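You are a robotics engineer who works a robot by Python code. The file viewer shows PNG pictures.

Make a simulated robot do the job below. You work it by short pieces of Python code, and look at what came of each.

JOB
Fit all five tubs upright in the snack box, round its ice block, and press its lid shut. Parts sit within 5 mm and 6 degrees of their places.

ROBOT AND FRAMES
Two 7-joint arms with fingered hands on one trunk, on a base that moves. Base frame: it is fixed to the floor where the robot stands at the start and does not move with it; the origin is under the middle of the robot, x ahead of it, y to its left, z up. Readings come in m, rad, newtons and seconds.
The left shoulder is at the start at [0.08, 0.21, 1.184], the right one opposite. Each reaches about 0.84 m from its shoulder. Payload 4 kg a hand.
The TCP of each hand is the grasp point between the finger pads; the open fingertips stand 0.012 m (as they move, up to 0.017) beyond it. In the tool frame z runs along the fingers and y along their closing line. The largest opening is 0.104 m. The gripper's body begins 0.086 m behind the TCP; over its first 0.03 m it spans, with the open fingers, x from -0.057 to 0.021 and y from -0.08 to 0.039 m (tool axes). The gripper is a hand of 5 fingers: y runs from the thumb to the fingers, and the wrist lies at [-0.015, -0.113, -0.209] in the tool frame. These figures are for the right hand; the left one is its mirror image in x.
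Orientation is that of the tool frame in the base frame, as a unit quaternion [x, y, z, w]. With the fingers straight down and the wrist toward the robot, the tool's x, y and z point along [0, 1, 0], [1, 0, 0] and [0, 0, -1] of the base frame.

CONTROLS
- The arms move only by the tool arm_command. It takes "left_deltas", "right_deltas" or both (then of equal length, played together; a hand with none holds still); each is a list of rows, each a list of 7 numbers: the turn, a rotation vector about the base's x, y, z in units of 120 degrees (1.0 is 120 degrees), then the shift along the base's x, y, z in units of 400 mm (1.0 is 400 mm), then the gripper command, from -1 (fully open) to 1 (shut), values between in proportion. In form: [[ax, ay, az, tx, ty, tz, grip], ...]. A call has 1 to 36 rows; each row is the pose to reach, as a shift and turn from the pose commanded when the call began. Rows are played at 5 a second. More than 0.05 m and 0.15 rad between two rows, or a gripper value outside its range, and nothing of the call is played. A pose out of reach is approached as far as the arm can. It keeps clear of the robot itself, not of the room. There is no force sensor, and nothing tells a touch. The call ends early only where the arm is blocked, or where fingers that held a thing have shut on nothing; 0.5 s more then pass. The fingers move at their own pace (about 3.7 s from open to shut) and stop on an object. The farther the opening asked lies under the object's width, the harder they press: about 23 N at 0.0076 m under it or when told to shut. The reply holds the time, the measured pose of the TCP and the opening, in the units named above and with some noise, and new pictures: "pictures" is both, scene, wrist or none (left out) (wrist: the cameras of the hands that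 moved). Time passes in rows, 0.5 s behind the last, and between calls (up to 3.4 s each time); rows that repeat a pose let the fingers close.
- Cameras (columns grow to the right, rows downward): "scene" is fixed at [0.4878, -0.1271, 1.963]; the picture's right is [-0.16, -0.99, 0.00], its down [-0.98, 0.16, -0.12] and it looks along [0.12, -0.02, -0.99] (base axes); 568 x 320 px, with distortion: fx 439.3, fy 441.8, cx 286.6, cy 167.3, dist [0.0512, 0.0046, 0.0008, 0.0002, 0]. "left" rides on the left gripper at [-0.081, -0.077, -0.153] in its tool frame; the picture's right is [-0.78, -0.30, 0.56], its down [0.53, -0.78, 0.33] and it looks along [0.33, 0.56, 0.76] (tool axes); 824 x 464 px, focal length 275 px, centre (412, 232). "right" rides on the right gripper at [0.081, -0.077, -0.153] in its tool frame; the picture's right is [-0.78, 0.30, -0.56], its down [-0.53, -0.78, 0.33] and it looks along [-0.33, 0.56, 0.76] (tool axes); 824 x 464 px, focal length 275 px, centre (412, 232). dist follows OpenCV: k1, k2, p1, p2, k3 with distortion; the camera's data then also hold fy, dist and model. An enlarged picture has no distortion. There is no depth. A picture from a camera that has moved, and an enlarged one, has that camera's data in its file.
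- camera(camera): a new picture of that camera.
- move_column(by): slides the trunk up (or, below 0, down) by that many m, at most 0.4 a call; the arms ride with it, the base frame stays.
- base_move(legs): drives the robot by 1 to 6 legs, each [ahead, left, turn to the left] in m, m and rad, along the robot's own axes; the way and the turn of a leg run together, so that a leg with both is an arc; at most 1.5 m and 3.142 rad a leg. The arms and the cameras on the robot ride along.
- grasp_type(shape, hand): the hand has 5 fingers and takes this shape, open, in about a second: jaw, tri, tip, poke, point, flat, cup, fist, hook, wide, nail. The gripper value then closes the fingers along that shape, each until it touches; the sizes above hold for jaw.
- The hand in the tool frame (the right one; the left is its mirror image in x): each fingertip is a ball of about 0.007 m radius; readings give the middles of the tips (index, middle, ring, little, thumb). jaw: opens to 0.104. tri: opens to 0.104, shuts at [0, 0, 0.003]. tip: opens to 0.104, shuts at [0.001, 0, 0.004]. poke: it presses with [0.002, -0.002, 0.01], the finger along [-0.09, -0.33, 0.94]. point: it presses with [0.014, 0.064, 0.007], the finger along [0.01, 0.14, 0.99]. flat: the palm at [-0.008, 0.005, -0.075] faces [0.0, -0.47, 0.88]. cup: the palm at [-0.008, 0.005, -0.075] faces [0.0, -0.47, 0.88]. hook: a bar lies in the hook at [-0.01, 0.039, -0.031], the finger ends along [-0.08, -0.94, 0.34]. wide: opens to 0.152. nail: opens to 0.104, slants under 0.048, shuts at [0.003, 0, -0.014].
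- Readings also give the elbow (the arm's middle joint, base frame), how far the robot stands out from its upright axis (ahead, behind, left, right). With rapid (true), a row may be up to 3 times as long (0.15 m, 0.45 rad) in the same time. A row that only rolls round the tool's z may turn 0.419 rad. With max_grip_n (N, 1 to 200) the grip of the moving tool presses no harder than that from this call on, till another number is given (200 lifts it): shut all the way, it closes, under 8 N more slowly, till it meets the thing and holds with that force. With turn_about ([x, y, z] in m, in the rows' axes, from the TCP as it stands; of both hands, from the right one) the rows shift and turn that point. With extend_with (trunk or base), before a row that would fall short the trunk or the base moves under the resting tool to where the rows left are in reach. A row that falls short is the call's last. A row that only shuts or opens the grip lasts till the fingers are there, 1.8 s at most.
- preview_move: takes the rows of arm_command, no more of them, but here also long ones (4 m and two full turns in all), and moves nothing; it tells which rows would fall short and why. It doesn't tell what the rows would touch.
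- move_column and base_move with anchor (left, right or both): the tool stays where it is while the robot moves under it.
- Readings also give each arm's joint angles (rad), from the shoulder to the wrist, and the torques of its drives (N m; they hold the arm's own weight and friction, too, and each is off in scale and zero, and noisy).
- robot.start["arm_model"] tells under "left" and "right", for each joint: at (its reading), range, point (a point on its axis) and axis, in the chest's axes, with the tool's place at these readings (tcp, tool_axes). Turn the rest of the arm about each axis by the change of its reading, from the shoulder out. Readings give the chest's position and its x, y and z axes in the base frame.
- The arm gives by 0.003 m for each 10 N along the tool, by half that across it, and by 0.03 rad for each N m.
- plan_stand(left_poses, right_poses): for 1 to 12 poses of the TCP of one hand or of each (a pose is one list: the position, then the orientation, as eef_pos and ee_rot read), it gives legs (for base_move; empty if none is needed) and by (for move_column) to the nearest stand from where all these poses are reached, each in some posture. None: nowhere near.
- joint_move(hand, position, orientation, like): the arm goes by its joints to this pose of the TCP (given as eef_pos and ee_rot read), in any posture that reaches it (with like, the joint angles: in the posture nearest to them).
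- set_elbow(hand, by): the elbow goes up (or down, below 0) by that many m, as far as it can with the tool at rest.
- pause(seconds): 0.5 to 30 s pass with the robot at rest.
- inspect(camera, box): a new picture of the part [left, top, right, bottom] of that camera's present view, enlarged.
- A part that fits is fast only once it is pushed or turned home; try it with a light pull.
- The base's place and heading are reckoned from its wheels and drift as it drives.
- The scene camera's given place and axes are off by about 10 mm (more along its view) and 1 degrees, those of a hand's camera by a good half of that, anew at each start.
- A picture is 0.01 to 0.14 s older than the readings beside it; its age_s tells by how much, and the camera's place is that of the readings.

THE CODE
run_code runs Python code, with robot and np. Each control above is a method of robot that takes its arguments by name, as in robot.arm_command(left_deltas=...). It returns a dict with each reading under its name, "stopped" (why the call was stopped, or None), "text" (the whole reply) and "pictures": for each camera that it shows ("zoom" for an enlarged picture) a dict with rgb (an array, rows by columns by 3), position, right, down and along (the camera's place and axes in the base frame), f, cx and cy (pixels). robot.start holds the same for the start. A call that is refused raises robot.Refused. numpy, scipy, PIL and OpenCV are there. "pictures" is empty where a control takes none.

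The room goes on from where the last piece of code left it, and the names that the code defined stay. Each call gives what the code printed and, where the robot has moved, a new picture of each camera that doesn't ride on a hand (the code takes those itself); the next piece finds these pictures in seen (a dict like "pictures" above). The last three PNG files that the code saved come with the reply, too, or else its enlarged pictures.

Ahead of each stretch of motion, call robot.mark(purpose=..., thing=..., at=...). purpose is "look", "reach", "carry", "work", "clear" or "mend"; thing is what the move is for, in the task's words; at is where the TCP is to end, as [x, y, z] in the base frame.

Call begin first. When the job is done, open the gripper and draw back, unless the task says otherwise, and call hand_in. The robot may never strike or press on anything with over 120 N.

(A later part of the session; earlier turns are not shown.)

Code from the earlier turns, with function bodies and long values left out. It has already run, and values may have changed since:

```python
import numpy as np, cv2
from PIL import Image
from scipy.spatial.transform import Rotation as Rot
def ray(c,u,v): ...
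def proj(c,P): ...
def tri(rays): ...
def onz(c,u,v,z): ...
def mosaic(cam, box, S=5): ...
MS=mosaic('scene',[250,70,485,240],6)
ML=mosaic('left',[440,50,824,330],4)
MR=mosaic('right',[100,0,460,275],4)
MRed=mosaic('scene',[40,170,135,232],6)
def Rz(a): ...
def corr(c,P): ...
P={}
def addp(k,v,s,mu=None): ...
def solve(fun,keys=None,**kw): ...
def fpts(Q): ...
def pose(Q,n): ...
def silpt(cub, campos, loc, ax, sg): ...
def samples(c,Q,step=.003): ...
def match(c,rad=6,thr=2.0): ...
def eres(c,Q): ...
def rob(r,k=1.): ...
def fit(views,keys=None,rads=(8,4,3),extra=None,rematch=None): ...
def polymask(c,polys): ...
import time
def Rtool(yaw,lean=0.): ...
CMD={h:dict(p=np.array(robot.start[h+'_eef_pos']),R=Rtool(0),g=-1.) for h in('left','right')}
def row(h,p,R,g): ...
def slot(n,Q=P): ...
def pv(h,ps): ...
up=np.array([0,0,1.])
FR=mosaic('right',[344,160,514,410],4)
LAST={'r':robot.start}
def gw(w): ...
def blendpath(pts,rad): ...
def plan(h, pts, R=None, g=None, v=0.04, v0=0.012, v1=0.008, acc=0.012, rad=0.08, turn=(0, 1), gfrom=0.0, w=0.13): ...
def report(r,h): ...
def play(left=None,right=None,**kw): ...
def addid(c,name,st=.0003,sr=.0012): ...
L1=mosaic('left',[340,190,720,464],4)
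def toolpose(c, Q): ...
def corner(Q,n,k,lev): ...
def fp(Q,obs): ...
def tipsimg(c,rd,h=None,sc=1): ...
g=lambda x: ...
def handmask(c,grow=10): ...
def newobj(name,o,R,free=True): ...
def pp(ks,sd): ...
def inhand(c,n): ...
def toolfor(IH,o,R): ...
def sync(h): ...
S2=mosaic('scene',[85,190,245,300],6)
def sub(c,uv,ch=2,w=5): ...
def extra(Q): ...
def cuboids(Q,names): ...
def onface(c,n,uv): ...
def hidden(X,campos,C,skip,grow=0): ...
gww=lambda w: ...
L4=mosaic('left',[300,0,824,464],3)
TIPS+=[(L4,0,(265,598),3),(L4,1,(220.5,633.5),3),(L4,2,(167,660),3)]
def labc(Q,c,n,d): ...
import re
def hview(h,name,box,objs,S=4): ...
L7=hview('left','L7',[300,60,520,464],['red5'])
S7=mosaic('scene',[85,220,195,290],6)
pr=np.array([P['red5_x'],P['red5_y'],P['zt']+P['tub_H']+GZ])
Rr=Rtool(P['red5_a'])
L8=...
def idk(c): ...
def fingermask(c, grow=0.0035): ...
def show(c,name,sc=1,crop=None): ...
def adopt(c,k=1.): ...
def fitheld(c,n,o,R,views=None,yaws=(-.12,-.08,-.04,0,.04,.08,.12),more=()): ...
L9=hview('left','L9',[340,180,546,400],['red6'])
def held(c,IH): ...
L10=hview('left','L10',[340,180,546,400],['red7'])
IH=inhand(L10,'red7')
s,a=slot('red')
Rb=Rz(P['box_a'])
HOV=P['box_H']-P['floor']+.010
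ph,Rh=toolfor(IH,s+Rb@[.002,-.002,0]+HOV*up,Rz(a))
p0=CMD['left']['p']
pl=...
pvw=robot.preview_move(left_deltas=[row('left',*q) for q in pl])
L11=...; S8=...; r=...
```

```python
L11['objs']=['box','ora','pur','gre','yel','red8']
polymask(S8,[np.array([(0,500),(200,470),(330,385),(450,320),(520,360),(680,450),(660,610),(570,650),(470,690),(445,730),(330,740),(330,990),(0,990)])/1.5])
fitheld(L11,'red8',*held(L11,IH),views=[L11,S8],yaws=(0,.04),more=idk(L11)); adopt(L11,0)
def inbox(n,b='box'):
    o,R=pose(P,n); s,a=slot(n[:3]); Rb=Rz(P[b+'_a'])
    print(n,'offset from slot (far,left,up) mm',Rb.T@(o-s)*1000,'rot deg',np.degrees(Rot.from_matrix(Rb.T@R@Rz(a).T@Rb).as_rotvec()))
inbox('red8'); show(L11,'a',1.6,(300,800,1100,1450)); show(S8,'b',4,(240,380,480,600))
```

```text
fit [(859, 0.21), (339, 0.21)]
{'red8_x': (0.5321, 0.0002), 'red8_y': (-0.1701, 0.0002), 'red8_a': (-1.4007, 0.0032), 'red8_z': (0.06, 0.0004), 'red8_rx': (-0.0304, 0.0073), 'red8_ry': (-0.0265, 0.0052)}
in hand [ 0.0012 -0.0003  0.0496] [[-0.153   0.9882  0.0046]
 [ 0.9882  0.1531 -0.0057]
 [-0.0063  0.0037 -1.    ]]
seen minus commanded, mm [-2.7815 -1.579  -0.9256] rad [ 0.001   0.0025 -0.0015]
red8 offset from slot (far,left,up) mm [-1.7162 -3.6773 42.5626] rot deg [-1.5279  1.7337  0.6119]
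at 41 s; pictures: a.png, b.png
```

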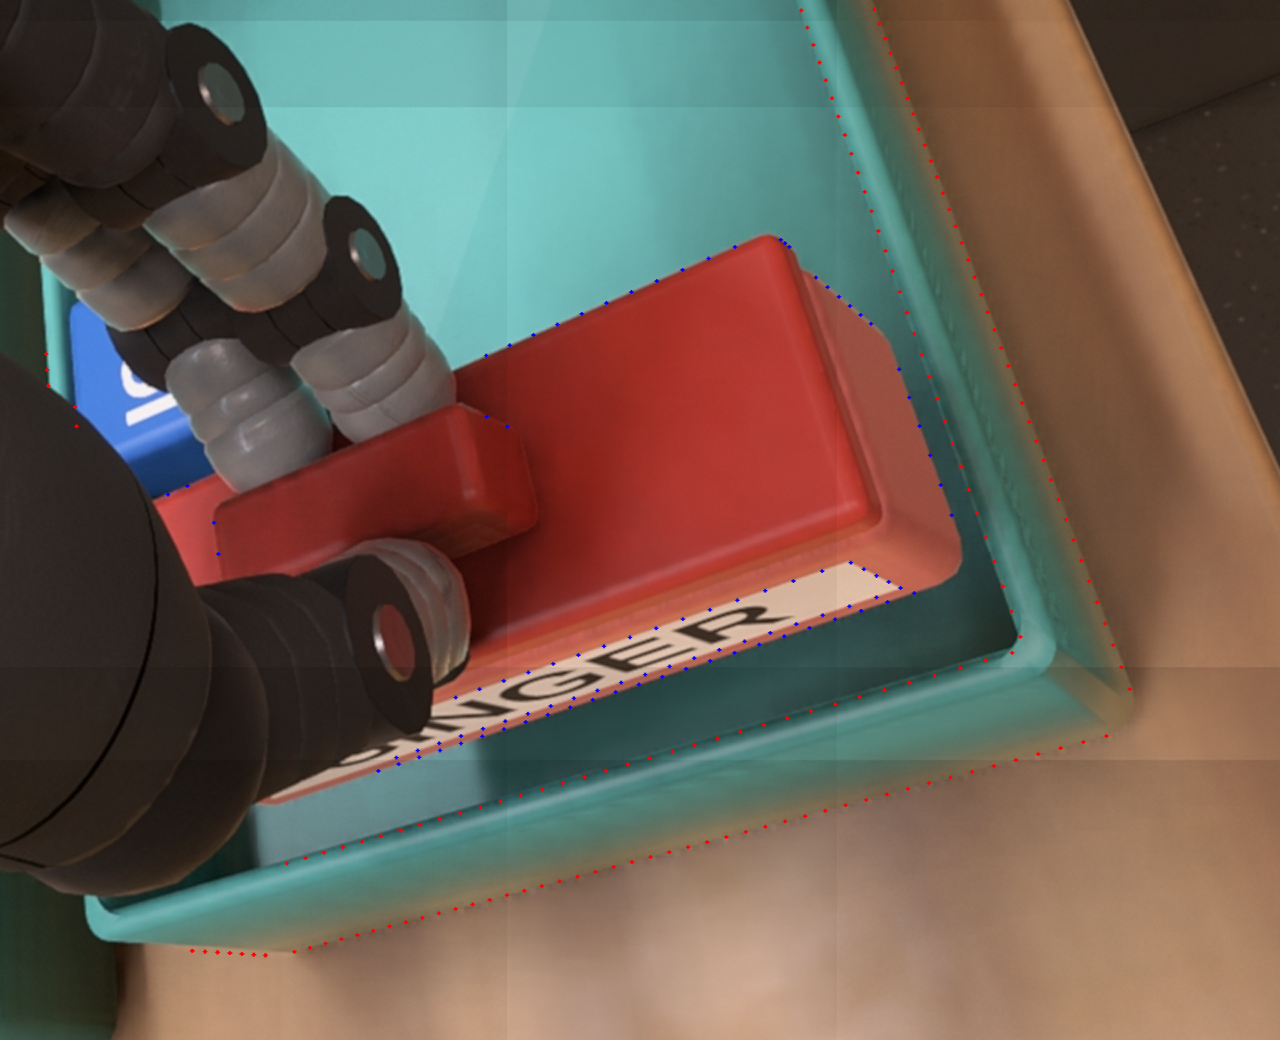

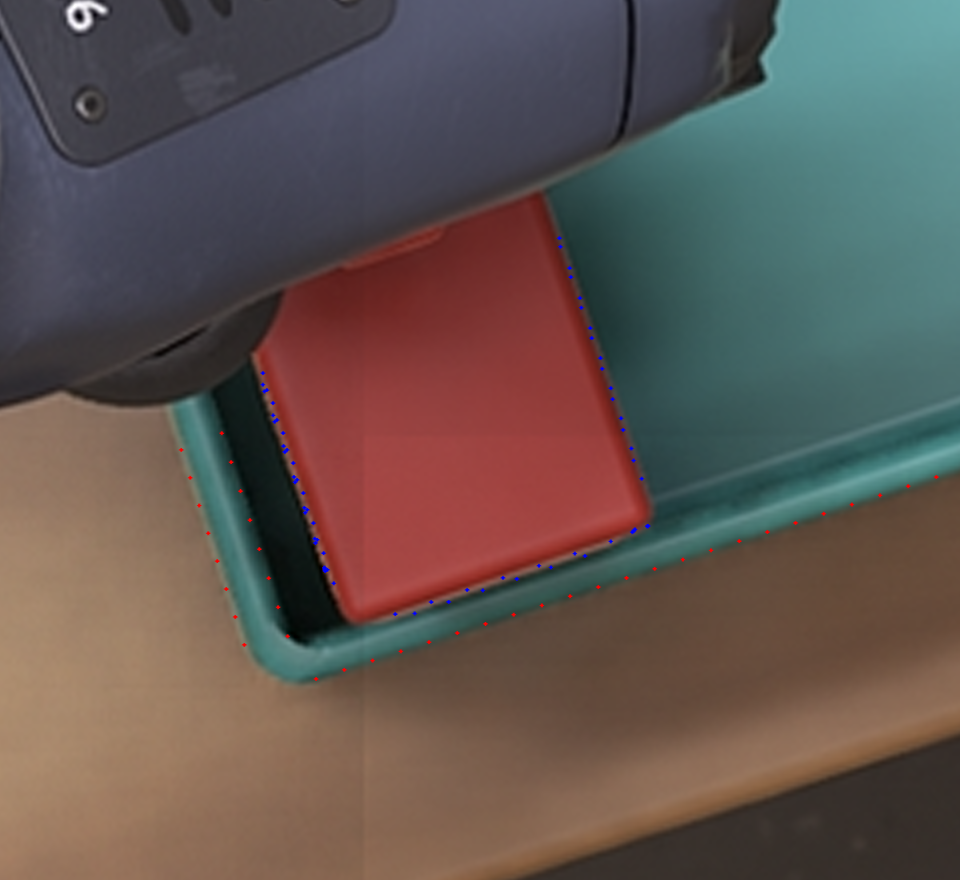

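```python
def insert(c,n,offs,b='box',da=0.):
    h=c['cam']; adopt(c); IH=inhand(c,n); s,a=slot(n[:3]); Rb=Rz(P[b+'_a']); pl=[]
    for f,l,z in offs:
        p,R=toolfor(IH,s+Rb@np.array([f,l,z])/1000,Rz(a+da)); pl.append((p,R,1.))
    p,R,_=pl[0]; pl.insert(0,((p+CMD[h]['p'])/2+[0,0,.0008],Rot.from_matrix([R,CMD[h]['R']]).mean().as_matrix(),1.))
    return pl,IH
pl,IH=insert(L11,'red8',[(1.5,-2,37),(1.5,-1.5,32),(1.2,-1.2,25),(.7,-.6,17),(.2,0,10),(-.2,.3,4.5),(-.2,.3,1.5),(-.2,.3,0)])
r=play(left=pl)
L12=hview('left','L12',[280,0,640,420],['box','ora','pur','gre','red9']); fingermask(L12,.002)
S9=mosaic('scene',[250,135,400,245],6); S9['objs']=['red9','box']; S9['mask']=S8['mask']
fitheld(L12,'red9',*held(L12,IH),views=[L12,S9],yaws=(0,),more=idk(L12)); adopt(L12,0); inbox('red9')
show(L12,'a',1.4,(300,750,1100,1450)); show(S9,'b',4,(240,380,480,600))
```

```text
seen minus commanded, mm [-2.7815 -1.579  -0.9256] rad [ 0.001   0.0025 -0.0015]
left t 43.6 stopped None pos [0.5334, -0.1652, 0.8873] err mm [ 1.5809  1.7396 -0.3072] rot err [-0.0048  0.003   0.0021] w 0.0109
  tips [[-0.0091, 0.0091, 0.0038], [0.0094, 0.0129, 0.0027], [0.0253, -0.0052, -0.0634], [0.037, -0.0057, -0.0707], [0.0002, -0.013, 0.0016]] 
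  q [-0.169, 1.07, -0.89, 0.972, 1.009, -1.155, -0.405] tq [-0.2, 10.74, 2.84, 3.5, 0.18, 0.21, -0.16] elbow [0.3363, 0.1838, 1.0282] chest [0.0034, -0.0004, 1.1827] [0.0004, -0.0024, -0.002]
rows 9 {"left joints allow a turn about the tool's z of": [0.698, -2.094]}
fit [(627, 0.23), (291, 0.18)]
{'red9_x': (0.5337, 0.0005), 'red9_y': (-0.1643, 0.0009), 'red9_a': (-1.4109, 0.0074), 'red9_z': (0.0179, 0.0004), 'red9_rx': (0.0025, 0.0139), 'red9_ry': (0.0149, 0.0271)}
in hand [ 0.0017 -0.0003  0.0491] [[-0.1556  0.9878 -0.004 ]
 [ 0.9877  0.1557  0.0126]
 [ 0.013  -0.002  -0.9999]]
seen minus commanded, mm [0.4397 1.7068 0.003 ] rad [-0.0049  0.0025  0.0031]
red9 offset from slot (far,left,up) mm [0.802  1.7499 0.4903] rot deg [ 0.8535 -0.1419  0.0253]
at 44 s; pictures: scene, a.png, b.png
```

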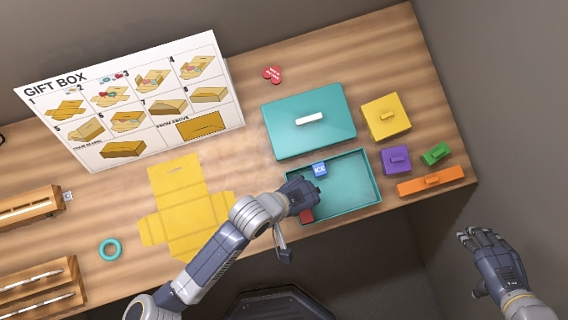

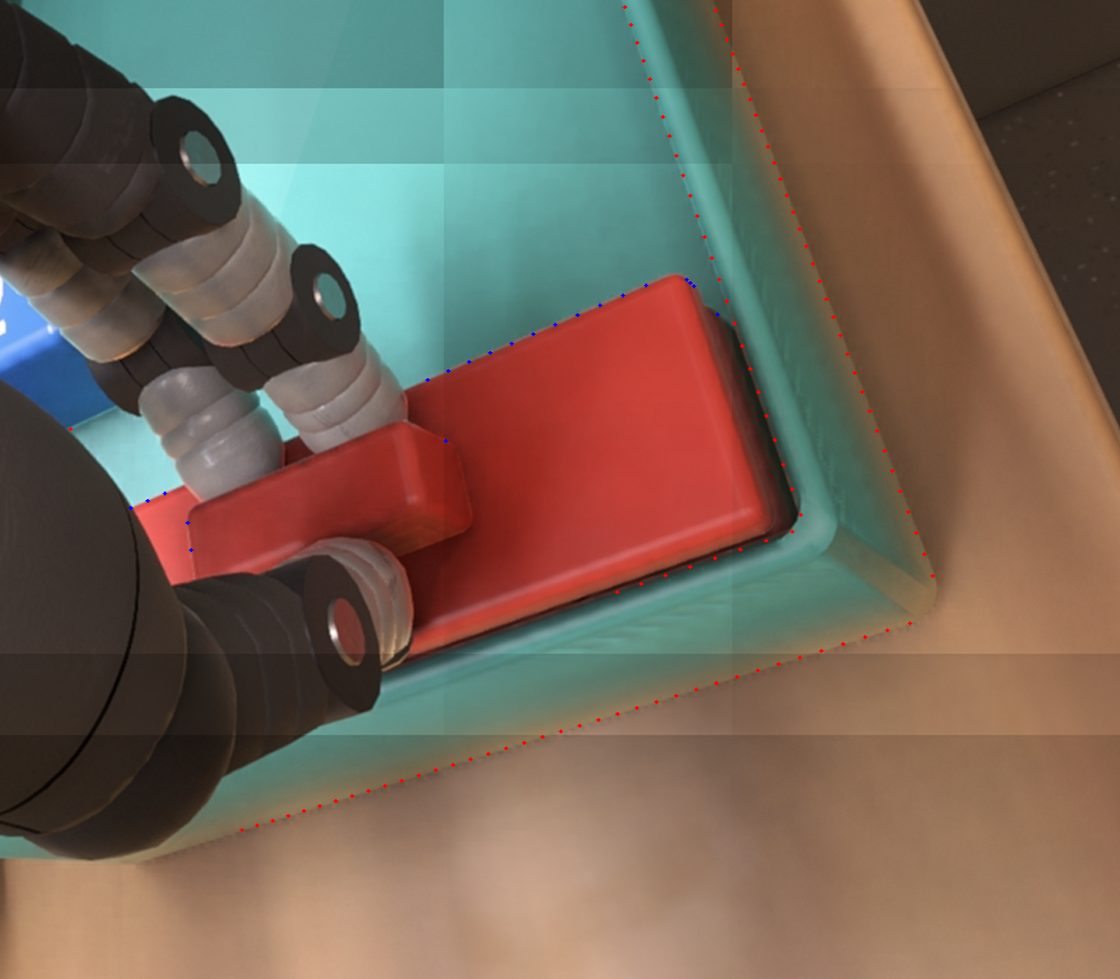

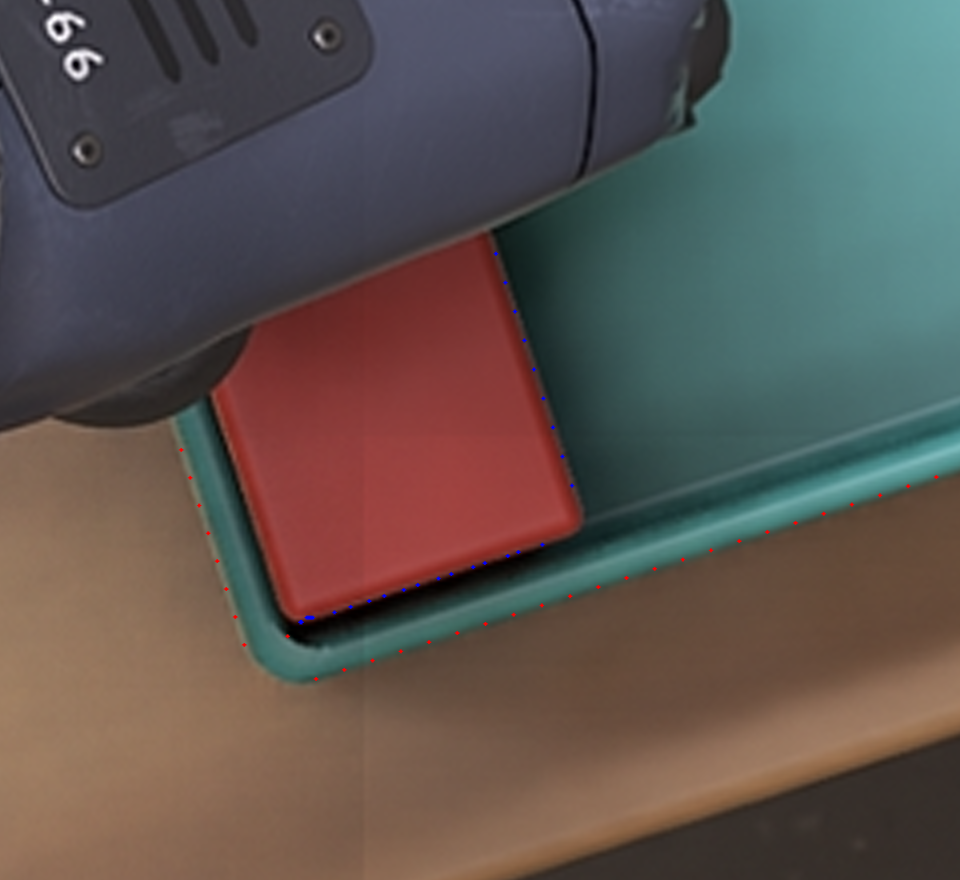

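```python
c=CMD['left']; p1=c['p']+Rb@[-.0012,-.0003,-.0003]; R1=c['R']
park=np.array([.55,.10,.925])
robot.mark(purpose='clear',thing='red tub (ginger)',at=list(map(float,park)))
pl=[(p1,R1,1.),(p1,R1,1.),(p1,R1,gw(.024))]
keep=CMD['left']; CMD['left']=dict(p=p1,R=R1,g=gw(.024))
pl+=plan('left',[p1+.06*up,park],Rot.from_rotvec(np.radians(15)*(-R1[:,0])).as_matrix()@R1,gw(.04),v0=.005,rad=.04,turn=(.25,1),gfrom=.15)
CMD['left']=keep
r=play(left=pl)
GZ=.0128
pr=np.array([P['ora_x'],P['ora_y'],P['zt']+P['tub_H']+GZ]); Rr=Rtool(P['ora_a'])
robot.mark(purpose='reach',thing='orange tub (breadsticks)',at=list(map(float,pr)))
r=robot.grasp_type(shape='tri',hand='right')
r=play(right=plan('right',[pr+[-.02,0,.10],pr+.028*up],Rr,gw(.024),v=.025,v0=.006,v1=.004,acc=.006,rad=.06))
R1v=hview('right','R1',[0,0,484,464],['box','ora','pur','gre','yel'],3); fingermask(R1v,.002)
show(R1v,'a'); Image.fromarray(tipsimg(R1v,r,sc=3)[1700:3000,3000:4300]).save('b.png')
```

```text
left t 47.6 stopped None pos [0.5503, 0.1012, 0.9255] err mm [0.3 1.2 0.5] rot err [-0.0055  0.0057  0.0007] w 0.0404
  tips [[-0.0092, 0.0268, 0.0044], [0.0082, 0.027, 0.0046], [0.0248, -0.0072, -0.0555], [0.0364, -0.0083, -0.0614], [-0.0006, -0.0283, 0.0031]] 
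  q [0.553, 0.819, -0.717, 1.351, 1.302, -1.442, -0.93] tq [-0.1, 9.13, 2.66, 4.65, 0.78, 0.43, 0.05] elbow [0.2549, 0.3291, 0.9686] chest [0.0035, -0.0005, 1.1825] [0.0004, -0.0024, -0.002]
rows 14 {"left joints allow a turn about the tool's z of": [2.094, -2.269]}
right t 52.2 stopped None pos [0.5422, -0.4938, 0.9] err mm [-0.0101 -0.4182  0.8015] rot err [ 0.0054  0.0033 -0.0038] w 0.0245
  tips [[0.0079, 0.0192, 0.0043], [-0.008, 0.0191, 0.0049], [-0.0252, -0.0072, -0.0547], [-0.0362, -0.0077, -0.0621], [0.0001, -0.0201, 0.0037]] 
  q [1.129, 0.953, -0.756, 1.175, 0.965, -1.346, -0.534] tq [0.18, 12.28, 2.94, 4.01, 0.5, 0.58, 0.08] elbow [0.1695, -0.4278, 0.9985] chest [0.0027, -0.001, 1.1837] [0.0004, -0.0024, -0.002]
rows 13 {"right joints allow a turn about the tool's z of": [2.793, -1.047]}
at 52 s; pictures: scene, a.png, b.png
```

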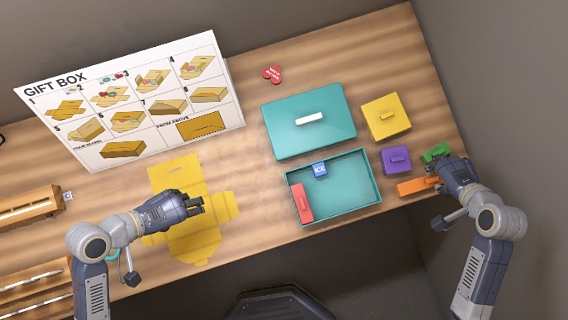

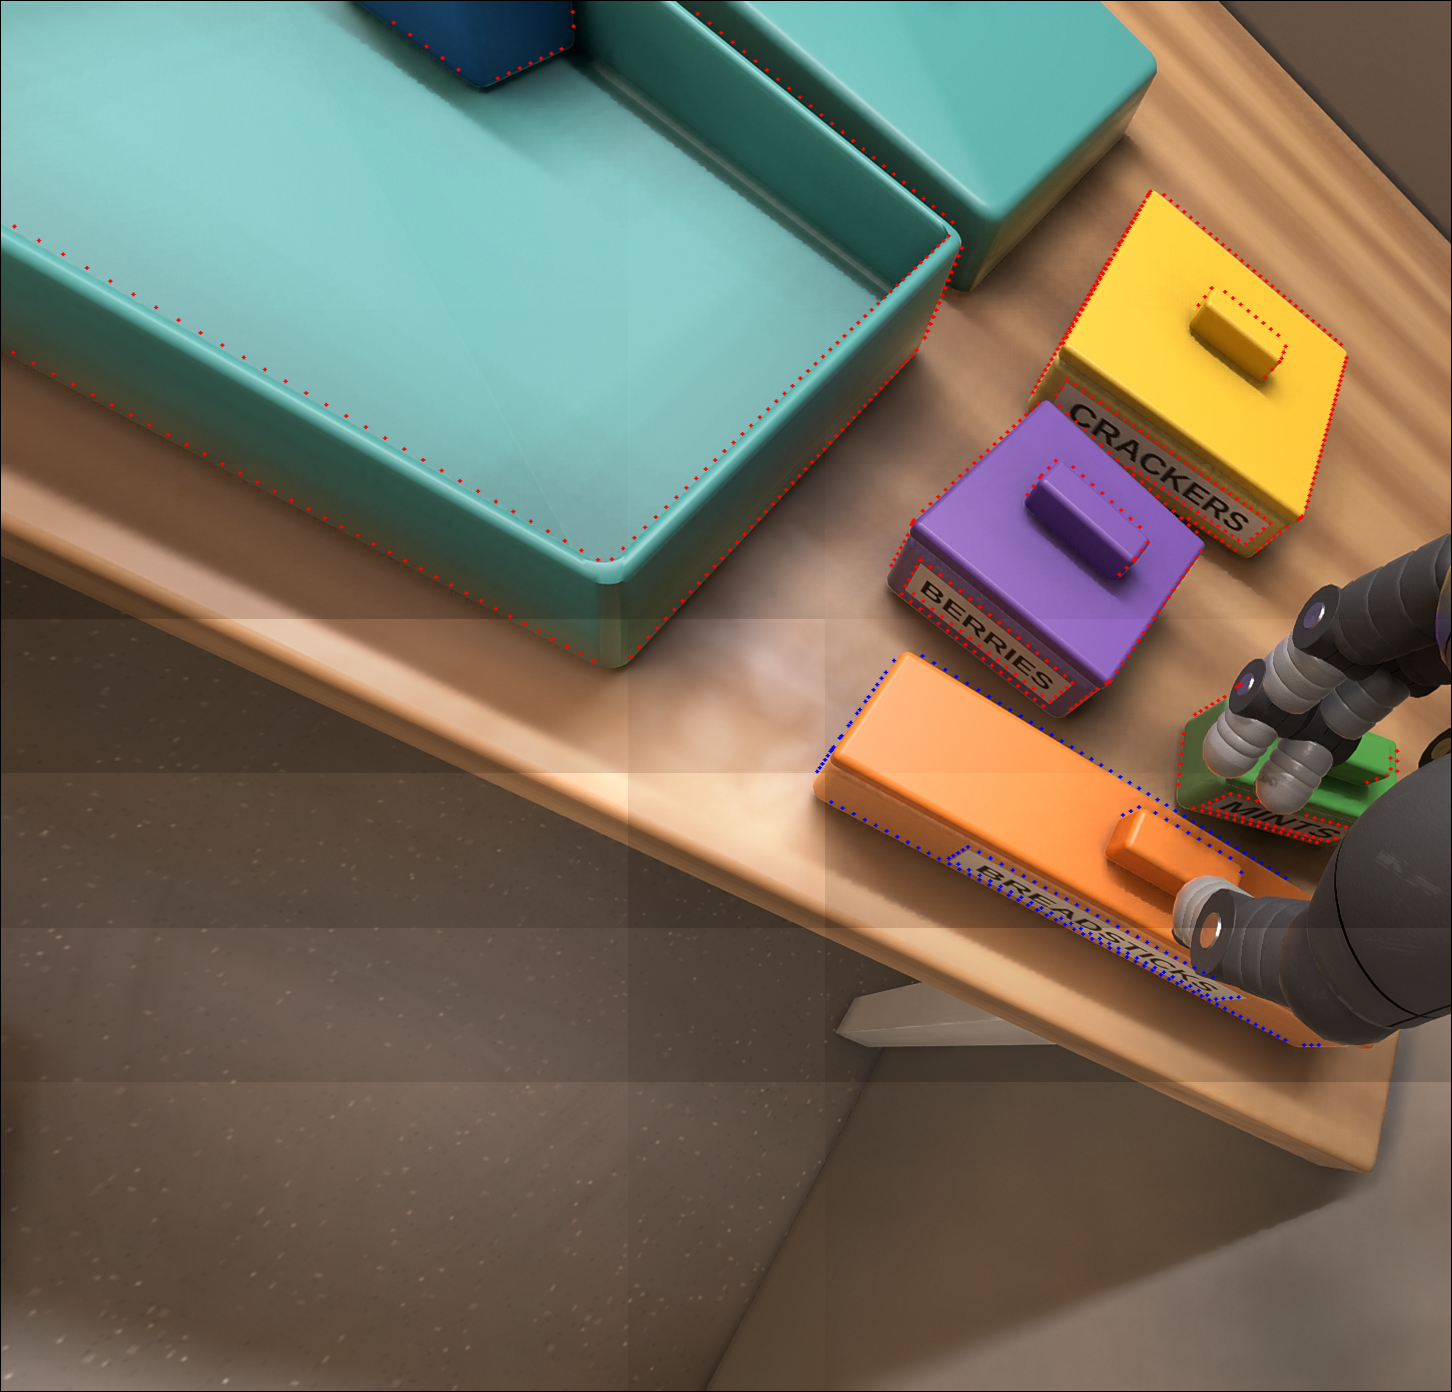

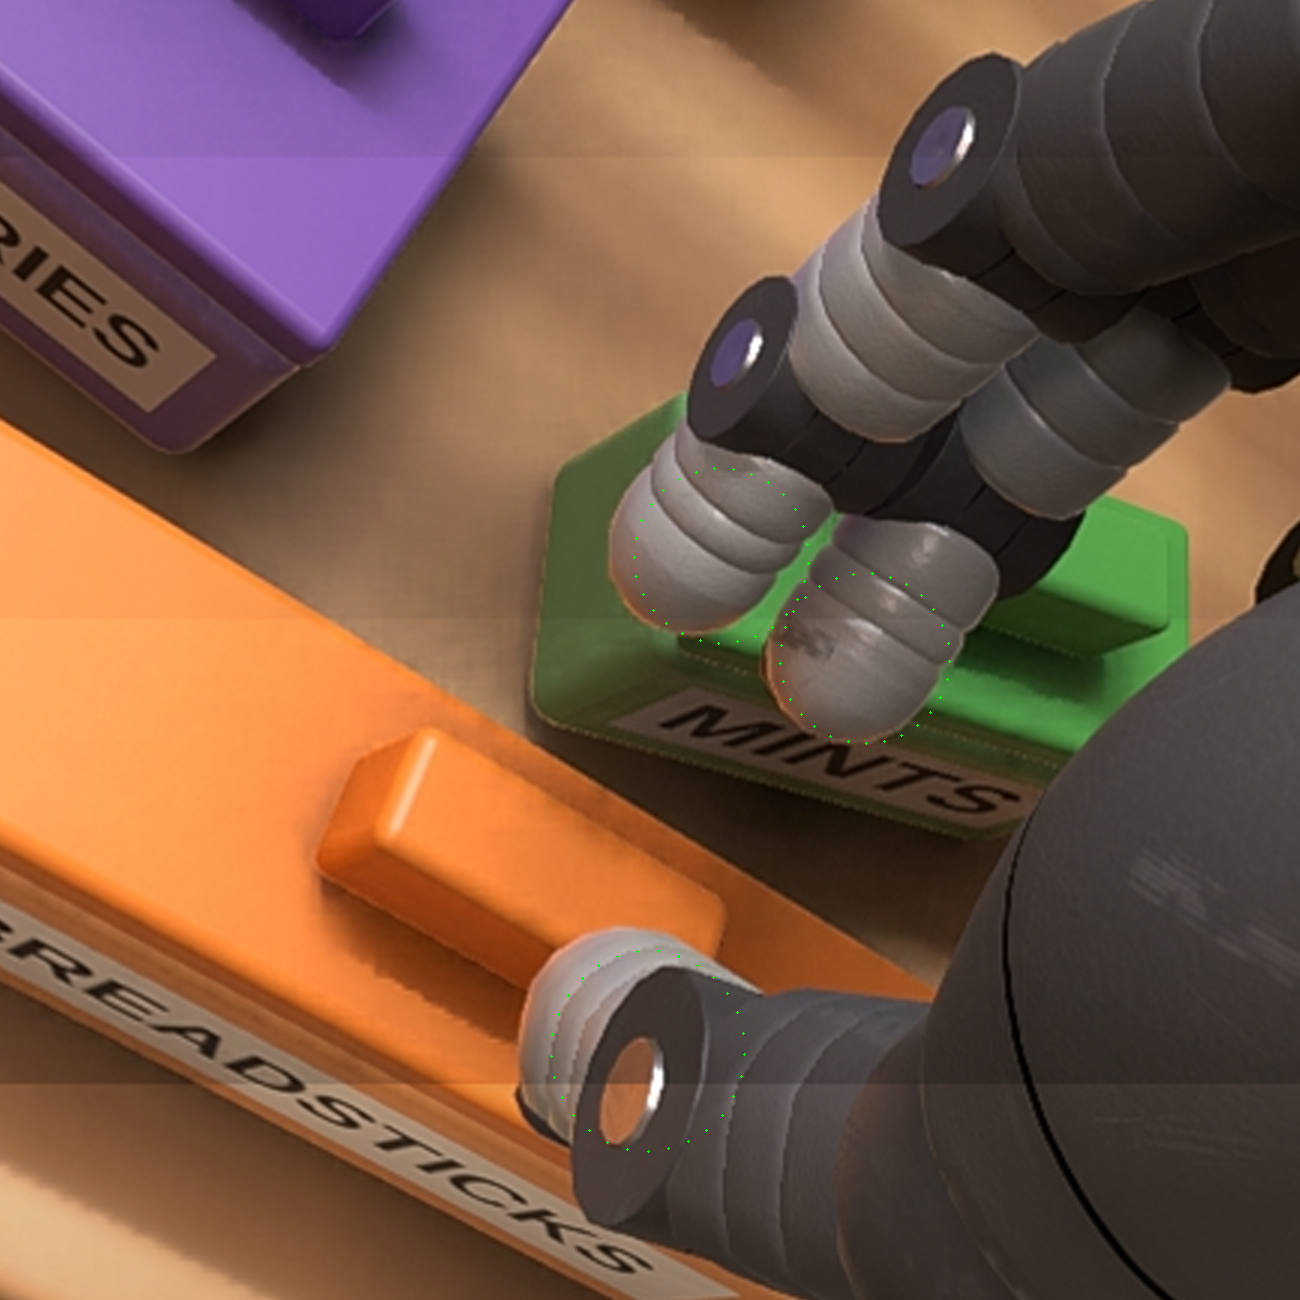

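```python
FR['id']='R0';FR['rd']=robot.start
TIPS+=[(R1v,0,(3697/3,2247/3),2.5),(R1v,1,(3851/3,2357/3),2.5),(FR,0,((853-740+560)/2,(209+200)/2),3.5),(FR,1,((973-740+560)/2,(301+200)/2),3.5),(FR,2,((1113-740+560)/2,(370+200)/2),3.5)]
V=[MS,ML,MR,MRed,L1,S2,L4,L7,S7,L8,L11,R1v]
keys=[k for k in P if not re.match(r'(red[2469]|red7|L5|L6|L9|L10|L12)_',k)]
t0=time.time(); fit([R1v],idk(R1v)+['right_%s%d'%(a,i) for a in 'tr' for i in range(3)],rads=(10,4))
sd=fit(V,keys,rads=(3,),extra=extra); print(time.time()-t0)
pp([k for k in keys if not re.match(r'L\d+_|lab|red',k)],sd); adopt(R1v,0)
S10=mosaic('scene',[250,135,400,245],6); S10['objs']=['redB','box']
def placed(n):
    s,a=slot(n[:3]); addp(n+'_x',s[0],.01);addp(n+'_y',s[1],.01);addp(n+'_a',a,.1);addp(n+'_z',P['floor'],.002); return [n+'_x',n+'_y',n+'_a']
ks=placed('redB'); print([P['box_'+k] for k in 'xya']); sd=fit([S10],ks,rads=(6,3)); inbox('redB'); show(S10,'a',1.6)
```

```text
fit [(781, 0.25)]
fit [(1346, 0.2), (1137, 0.18), (889, 0.42), (168, 0.11), (125, 0.1), (83, 0.06), (136, 0.11), (379, 0.16), (88, 0.33), (137, 0.1), (865, 0.2), (787, 0.21)]
22.939239978790283
{'scene_t0': (0.0021, 0.0013), 'scene_r0': (0.0088, 0.0015), 'scene_t1': (-0.0012, 0.0017), 'scene_r1': (-0.0092, 0.0011), 'scene_t2': (-0.0037, 0.0008), 'scene_r2': (-0.0077, 0.0008), 'left_t0': (-0.0002, 0.0003), 'left_r0': (-0.0031, 0.0011), 'left_t1': (0.0023, 0.0003), 'left_r1': (0.0063, 0.001), 'left_t2': (-0.0016, 0.0004), 'left_r2': (-0.0074, 0.001), 'right_t0': (-0.001, 0.0004), 'right_r0': (-0.0023, 0.0013), 'right_t1': (0.0021, 0.0004), 'right_r1': (0.0032, 0.0014), 'right_t2': (-0.0027, 0.0007), 'right_r2': (-0.004, 0.0014), 'zt': (0.8201, 0.0004), 'box_x': (0.5641, 0.0004), 'box_y': (-0.2483, 0.0003), 'box_a': (0.1609, 0.0009), 'box_L': (0.2126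, 0.0002), 'box_W': (0.1445, 0.0001), 'lid_x': (0.742, 0.0005), 'lid_y': (-0.2164, 0.0004), 'lid_a': (0.1446, 0.0011), 'lid_L': (0.2202, 0.0002), 'lid_W': (0.1528, 0.0003), 'yel_x': (0.7221, 0.0006), 'yel_y': (-0.4143, 0.0004), 'yel_a': (0.2423, 0.0014), 'pur_x': (0.608, 0.0005), 'pur_y': (-0.4207, 0.0004), 'pur_a': (0.0342, 0.0018), 'gre_x': (0.6083, 0.0006), 'gre_y': (-0.5242, 0.0005), 'gre_a': (0.4392, 0.0022), 'ora_x': (0.5431, 0.0006), 'ora_y': (-0.4949, 0.0005), 'ora_a': (0.1603, 0.001), 'box_H': (0.0503, 0.0002), 'lid_H': (0.0358, 0.0006), 'tub_H': (0.038, 0.0001), 'u': (0.034, 0.0), 'gap': (0.0019, 0.0001), 'ins': (-0.0001, 0.0001), 'cap': (0.0071, 0.001), 'hL': (0.0337, 0.0002), 'hW': (0.0114, 0.0001), 'hH': (0.0137, 0.0002), 'r_cap': (0.0018, 0.0002), 'r_body': (0.0039, 0.0002), 'r_h': (0.0016, 0.0003), 'wall': (0.0037, 0.0001), 'floor': (0.0176, 0.0005), 'r_box': (0.002, 0.0002), 'r_lid': (0.0048, 0.0008), 'lhL': (0.0693, 0.0004), 'lhW': (0.0154, 0.0005), 'lhH': (0.0237, 0.0007), 'r_lh': (0.0031, 0.0008), 'ice_W': (0.033, 0.0003), 'ice_H': (0.049, 0.0005), 'r_ice': (0.0026, 0.0007), 'ice_dx': (0.0007, 0.0002), 'ice_dy': (-0.0002, 0.0001), 'R0_t0': (0.0003, 0.0004), 'R0_r0': (-0.0001, 0.0013), 'R0_t1': (0.0, 0.0004), 'R0_r1': (-0.0013, 0.0013), 'R0_t2': (0.0003, 0.0004), 'R0_r2': (0.0004, 0.0013), 'card': (0.0009, 0.0004), 'bodyH': (0.0323, 0.0019), 'R1_t0': (-0.0004, 0.0004), 'R1_r0': (0.0009, 0.0013), 'R1_t1': (-0.0004, 0.0004), 'R1_r1': (0.001, 0.0013), 'R1_t2': (-0.0003, 0.0004), 'R1_r2': (-0.0008, 0.0013)}
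seen minus commanded, mm [0.1273 0.1215 1.0536] rad [ 0.0046  0.0022 -0.003 ]
[np.float64(0.5641319157897814), np.float64(-0.24828451408661162), np.float64(0.16089242178923657)]
fit [(427, 0.31)]
redB offset from slot (far,left,up) mm [0.6818 1.0788 0.    ] rot deg [0.     0.     0.0005]
at 52 s; pictures: a.png
```

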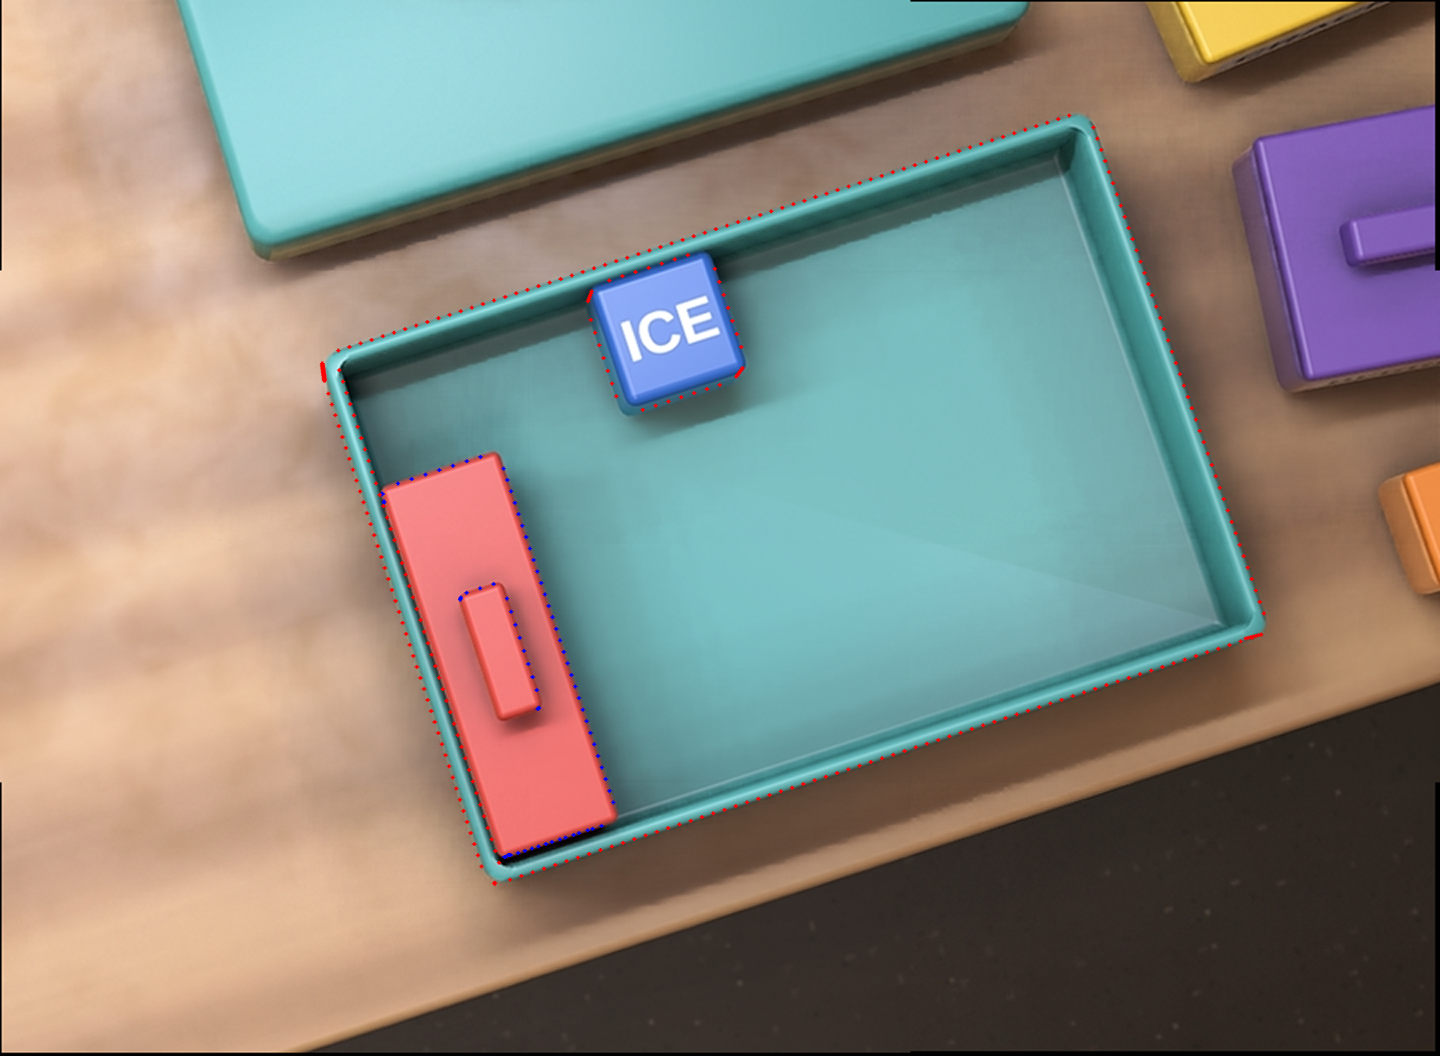

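```python
fit([MR],idk(MR),rads=(12,6,3)); fit([ML],idk(ML),rads=(4,))
V.append(S10); keys+=['redB_x','redB_y','redB_a']
sd=fit(V,keys,rads=(4,2.5),extra=extra)
pp([k for k in keys if not re.match(r'L\d+_|lab|red',k)],sd); adopt(R1v,0); inbox('redB'); print(np.round(extra(P)[:22],1))
```

```text
fit [(1083, 0.25)]
fit [(1138, 0.19)]
fit [(1352, 0.15), (1112, 0.15), (1084, 0.15), (168, 0.09), (125, 0.09), (83, 0.08), (136, 0.12), (332, 0.21), (88, 0.27), (136, 0.09), (848, 0.19), (790, 0.15), (412, 0.21)]
{'scene_t0': (0.0013, 0.0013), 'scene_r0': (0.0073, 0.0014), 'scene_t1': (-0.0028, 0.0016), 'scene_r1': (-0.0085, 0.0011), 'scene_t2': (-0.0037, 0.0008), 'scene_r2': (-0.0078, 0.0008), 'left_t0': (-0.0002, 0.0003), 'left_r0': (-0.0028, 0.0011), 'left_t1': (0.0023, 0.0003), 'left_r1': (0.0063, 0.001), 'left_t2': (-0.0019, 0.0004), 'left_r2': (-0.0072, 0.001), 'right_t0': (-0.0013, 0.0004), 'right_r0': (-0.0024, 0.0013), 'right_t1': (0.0022, 0.0004), 'right_r1': (0.0045, 0.0014), 'right_t2': (-0.0034, 0.0006), 'right_r2': (-0.0059, 0.0014), 'zt': (0.8202, 0.0004), 'box_x': (0.5641, 0.0004), 'box_y': (-0.2483, 0.0003), 'box_a': (0.1606, 0.0008), 'box_L': (0.2125, 0.0002), 'box_W': (0.1446, 0.0001), 'lid_x': (0.7417, 0.0005), 'lid_y': (-0.2163, 0.0004), 'lid_a': (0.1446, 0.0011), 'lid_L': (0.2198, 0.0002), 'lid_W': (0.1524, 0.0003), 'yel_x': (0.7221, 0.0006), 'yel_y': (-0.4143, 0.0004), 'yel_a': (0.2427, 0.0014), 'pur_x': (0.6079, 0.0005), 'pur_y': (-0.4207, 0.0004), 'pur_a': (0.0347, 0.0018), 'gre_x': (0.6083, 0.0006), 'gre_y': (-0.5244, 0.0005), 'gre_a': (0.4388, 0.0023), 'ora_x': (0.5431, 0.0006), 'ora_y': (-0.4951, 0.0005), 'ora_a': (0.1601, 0.001), 'box_H': (0.0502, 0.0002), 'lid_H': (0.0361, 0.0004), 'tub_H': (0.038, 0.0001), 'u': (0.034, 0.0), 'gap': (0.0019, 0.0001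), 'ins': (-0.0001, 0.0001), 'cap': (0.007, 0.001), 'hL': (0.0337, 0.0002), 'hW': (0.0114, 0.0001), 'hH': (0.0138, 0.0002), 'r_cap': (0.0018, 0.0002), 'r_body': (0.0039, 0.0002), 'r_h': (0.0015, 0.0003), 'wall': (0.0037, 0.0001), 'floor': (0.0177, 0.0004), 'r_box': (0.0021, 0.0002), 'r_lid': (0.004, 0.0007), 'lhL': (0.0695, 0.0004), 'lhW': (0.0155, 0.0005), 'lhH': (0.0239, 0.0005), 'r_lh': (0.0033, 0.0008), 'ice_W': (0.0332, 0.0003), 'ice_H': (0.0491, 0.0004), 'r_ice': (0.0027, 0.0006), 'ice_dx': (0.0005, 0.0001), 'ice_dy': (-0.0, 0.0001), 'R0_t0': (-0.0002, 0.0004), 'R0_r0': (-0.0001, 0.0012), 'R0_t1': (0.0002, 0.0004), 'R0_r1': (0.0002, 0.0013), 'R0_t2': (-0.0002, 0.0004), 'R0_r2': (-0.0013, 0.0013), 'card': (0.001, 0.0004), 'bodyH': (0.0339, 0.0017), 'R1_t0': (0.0, 0.0004), 'R1_r0': (0.0006, 0.0013), 'R1_t1': (-0.0005, 0.0004), 'R1_r1': (-0.0003, 0.0013), 'R1_t2': (0.0002, 0.0004), 'R1_r2': (0.0008, 0.0013)}
seen minus commanded, mm [ 0.475  -0.0693  0.8225] rad [ 0.0064  0.0028 -0.004 ]
redB offset from slot (far,left,up) mm [ 0.7257  0.9596 -0.092 ] rot deg [0.     0.     0.0205]
[ 0.6  0.1 -0.3 -0.  -0.   0.6 -0.   0.8 -0.3 -0.4 -0.1  1.   0.6  0.6 -0.7 -0.4 -0.7 -0.6  0.8  0.4  0.4  0.8]
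at 52 s; pictures: none, as the robot has not moved
```

```python
def pick(n,c,lean=0.,N=5,lift=(.002,.005,.008),dyaw=0.,top=None,gz=None,wopen=.022):
    h=c['cam']; adopt(c,.6)
    pr=np.array([P[n+'_x'],P[n+'_y'],P['zt']+(top or P['tub_H'])+(gz or GZ)]); Rr=Rtool(P[n+'_a']+dyaw,lean)
    pl=plan(h,[pr+.014*up,pr],Rr,gw(wopen),v=.012,v1=.002,acc=.005,rad=.008)
    pl+=[(pr,Rr,gw(wopen))]+[(pr,Rr,1.)]*5+[(pr+z*up,Rr,1.) for z in lift]
    return play(**{h:pl},max_grip_n=N)
robot.mark(purpose='reach',thing='orange tub (breadsticks)',at=[float(P['ora_x']),float(P['ora_y']),float(P['zt']+P['tub_H']+GZ)])
r=pick('ora',R1v)
IH0=(np.array([0,0,.0505]),np.array([[0,1,0],[1,0,0],[0,0,-1.]]))
R2=hview('right','R2',[200,140,484,400],['ora2']); fingermask(R2,.002)
fitheld(R2,'ora2',*held(R2,IH0)); show(R2,'a',1.3)
```

```text
seen minus commanded, mm [ 0.475  -0.0693  0.8225] rad [ 0.0064  0.0028 -0.004 ]
right t 56.2 stopped None pos [0.5434, -0.4943, 0.8788] err mm [ 0.33    0.7763 -0.2093] rot err [-0.0028 -0.0002  0.0069] w 0.0073
  tips [[0.0091, 0.0103, 0.0039], [-0.0089, 0.0084, 0.0037], [-0.025, -0.006, -0.0634], [-0.0369, -0.0065, -0.0686], [-0.0004, -0.0141, 0.0031]] 
  q [1.127, 0.916, -0.757, 1.155, 0.949, -1.304, -0.576] tq [-0.5, 12.94, 3.28, 4.51, 0.56, 0.55, 0.02] elbow [0.1666, -0.4221, 0.9898] chest [0.0027, -0.0011, 1.1837] [0.0004, -0.0024, -0.002]
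rows 13 {"right joints allow a turn about the tool's z of": [2.793, -1.047]}
fit [(98, 0.34)]
{'ora2_x': (0.5435, 0.0002), 'ora2_y': (-0.4942, 0.0002), 'ora2_a': (0.1535, 0.0036), 'ora2_z': (0.0074, 0.0004), 'ora2_rx': (0.0095, 0.0051), 'ora2_ry': (-0.0085, 0.0076)}
in hand [0.0002 0.0001 0.0512] [[-0.0135  0.9998 -0.0122]
 [ 0.9999  0.0134 -0.0088]
 [-0.0087 -0.0123 -0.9999]]
at 56 s; pictures: scene, a.png
```

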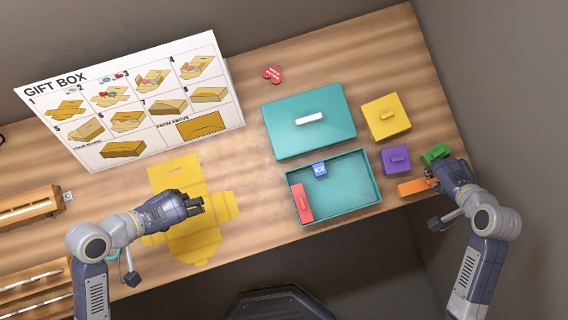

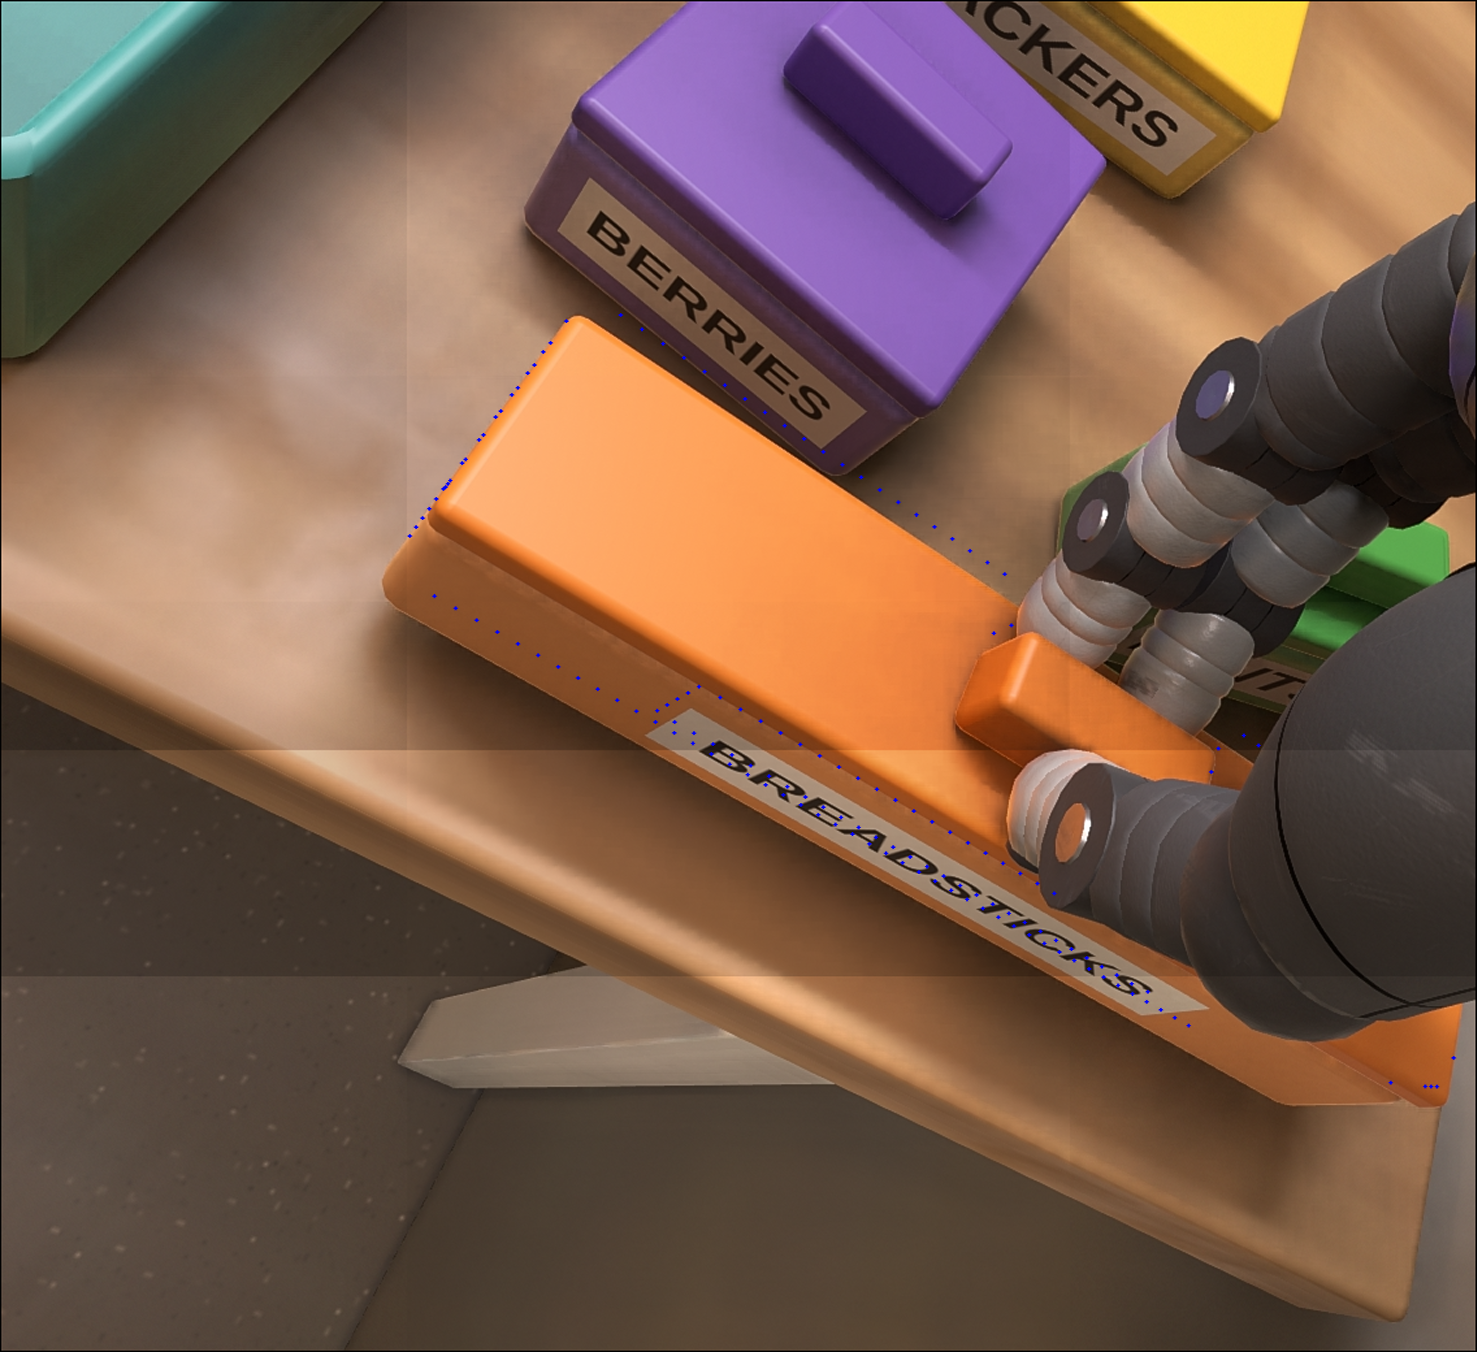

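```python
import io,contextlib
def quiet(f,*a,**k):
    with contextlib.redirect_stdout(io.StringIO()): return f(*a,**k)
def fitheld(c,n,o,R,views=None,yaws=(-.1,-.05,0,.05,.1),shifts=(-.006,-.003,0,.003),more=()):
    best=None; views=views or [c]; ob=c['objs']; c['objs']=[n]
    for da in yaws:
        for dx in shifts:
            ks=newobj(n,o+R[:,0]*dx,Rz(da)@R)
            quiet(fit,[c],ks[:3],rads=(10,)); quiet(fit,[c],ks,rads=(6,3))
            match(c,3,5.); e=eres(c,P); sc=(np.abs(e)<.5).sum()
            if best is None or sc>best[0]: best=(sc,{k:P[k] for k in ks})
    c['objs']=ob; P.update(best[1]); sd=fit(views,ks+list(more),rads=(4,2.5)); pp(ks,sd); ih=inhand(c,n)
    print('in hand mm',ih[0]*1000,'deg about tool xyz',np.degrees(Rot.from_matrix(ih[1]@IH0[1].T).as_rotvec())); return ks
fitheld(R2,'ora2',*held(R2,IH0)); show(R2,'a',1.3)
```

```text
fit [(170, 0.12)]
{'ora2_x': (0.5392, 0.0001), 'ora2_y': (-0.4948, 0.0001), 'ora2_a': (0.1549, 0.0014), 'ora2_z': (0.0077, 0.0002), 'ora2_rx': (0.0138, 0.003), 'ora2_ry': (0.0249, 0.0041)}
in hand mm [ 0.3795 -4.1577 50.8819] deg about tool xyz [1.4068 0.9614 0.6887]
at 56 s; pictures: a.png
```

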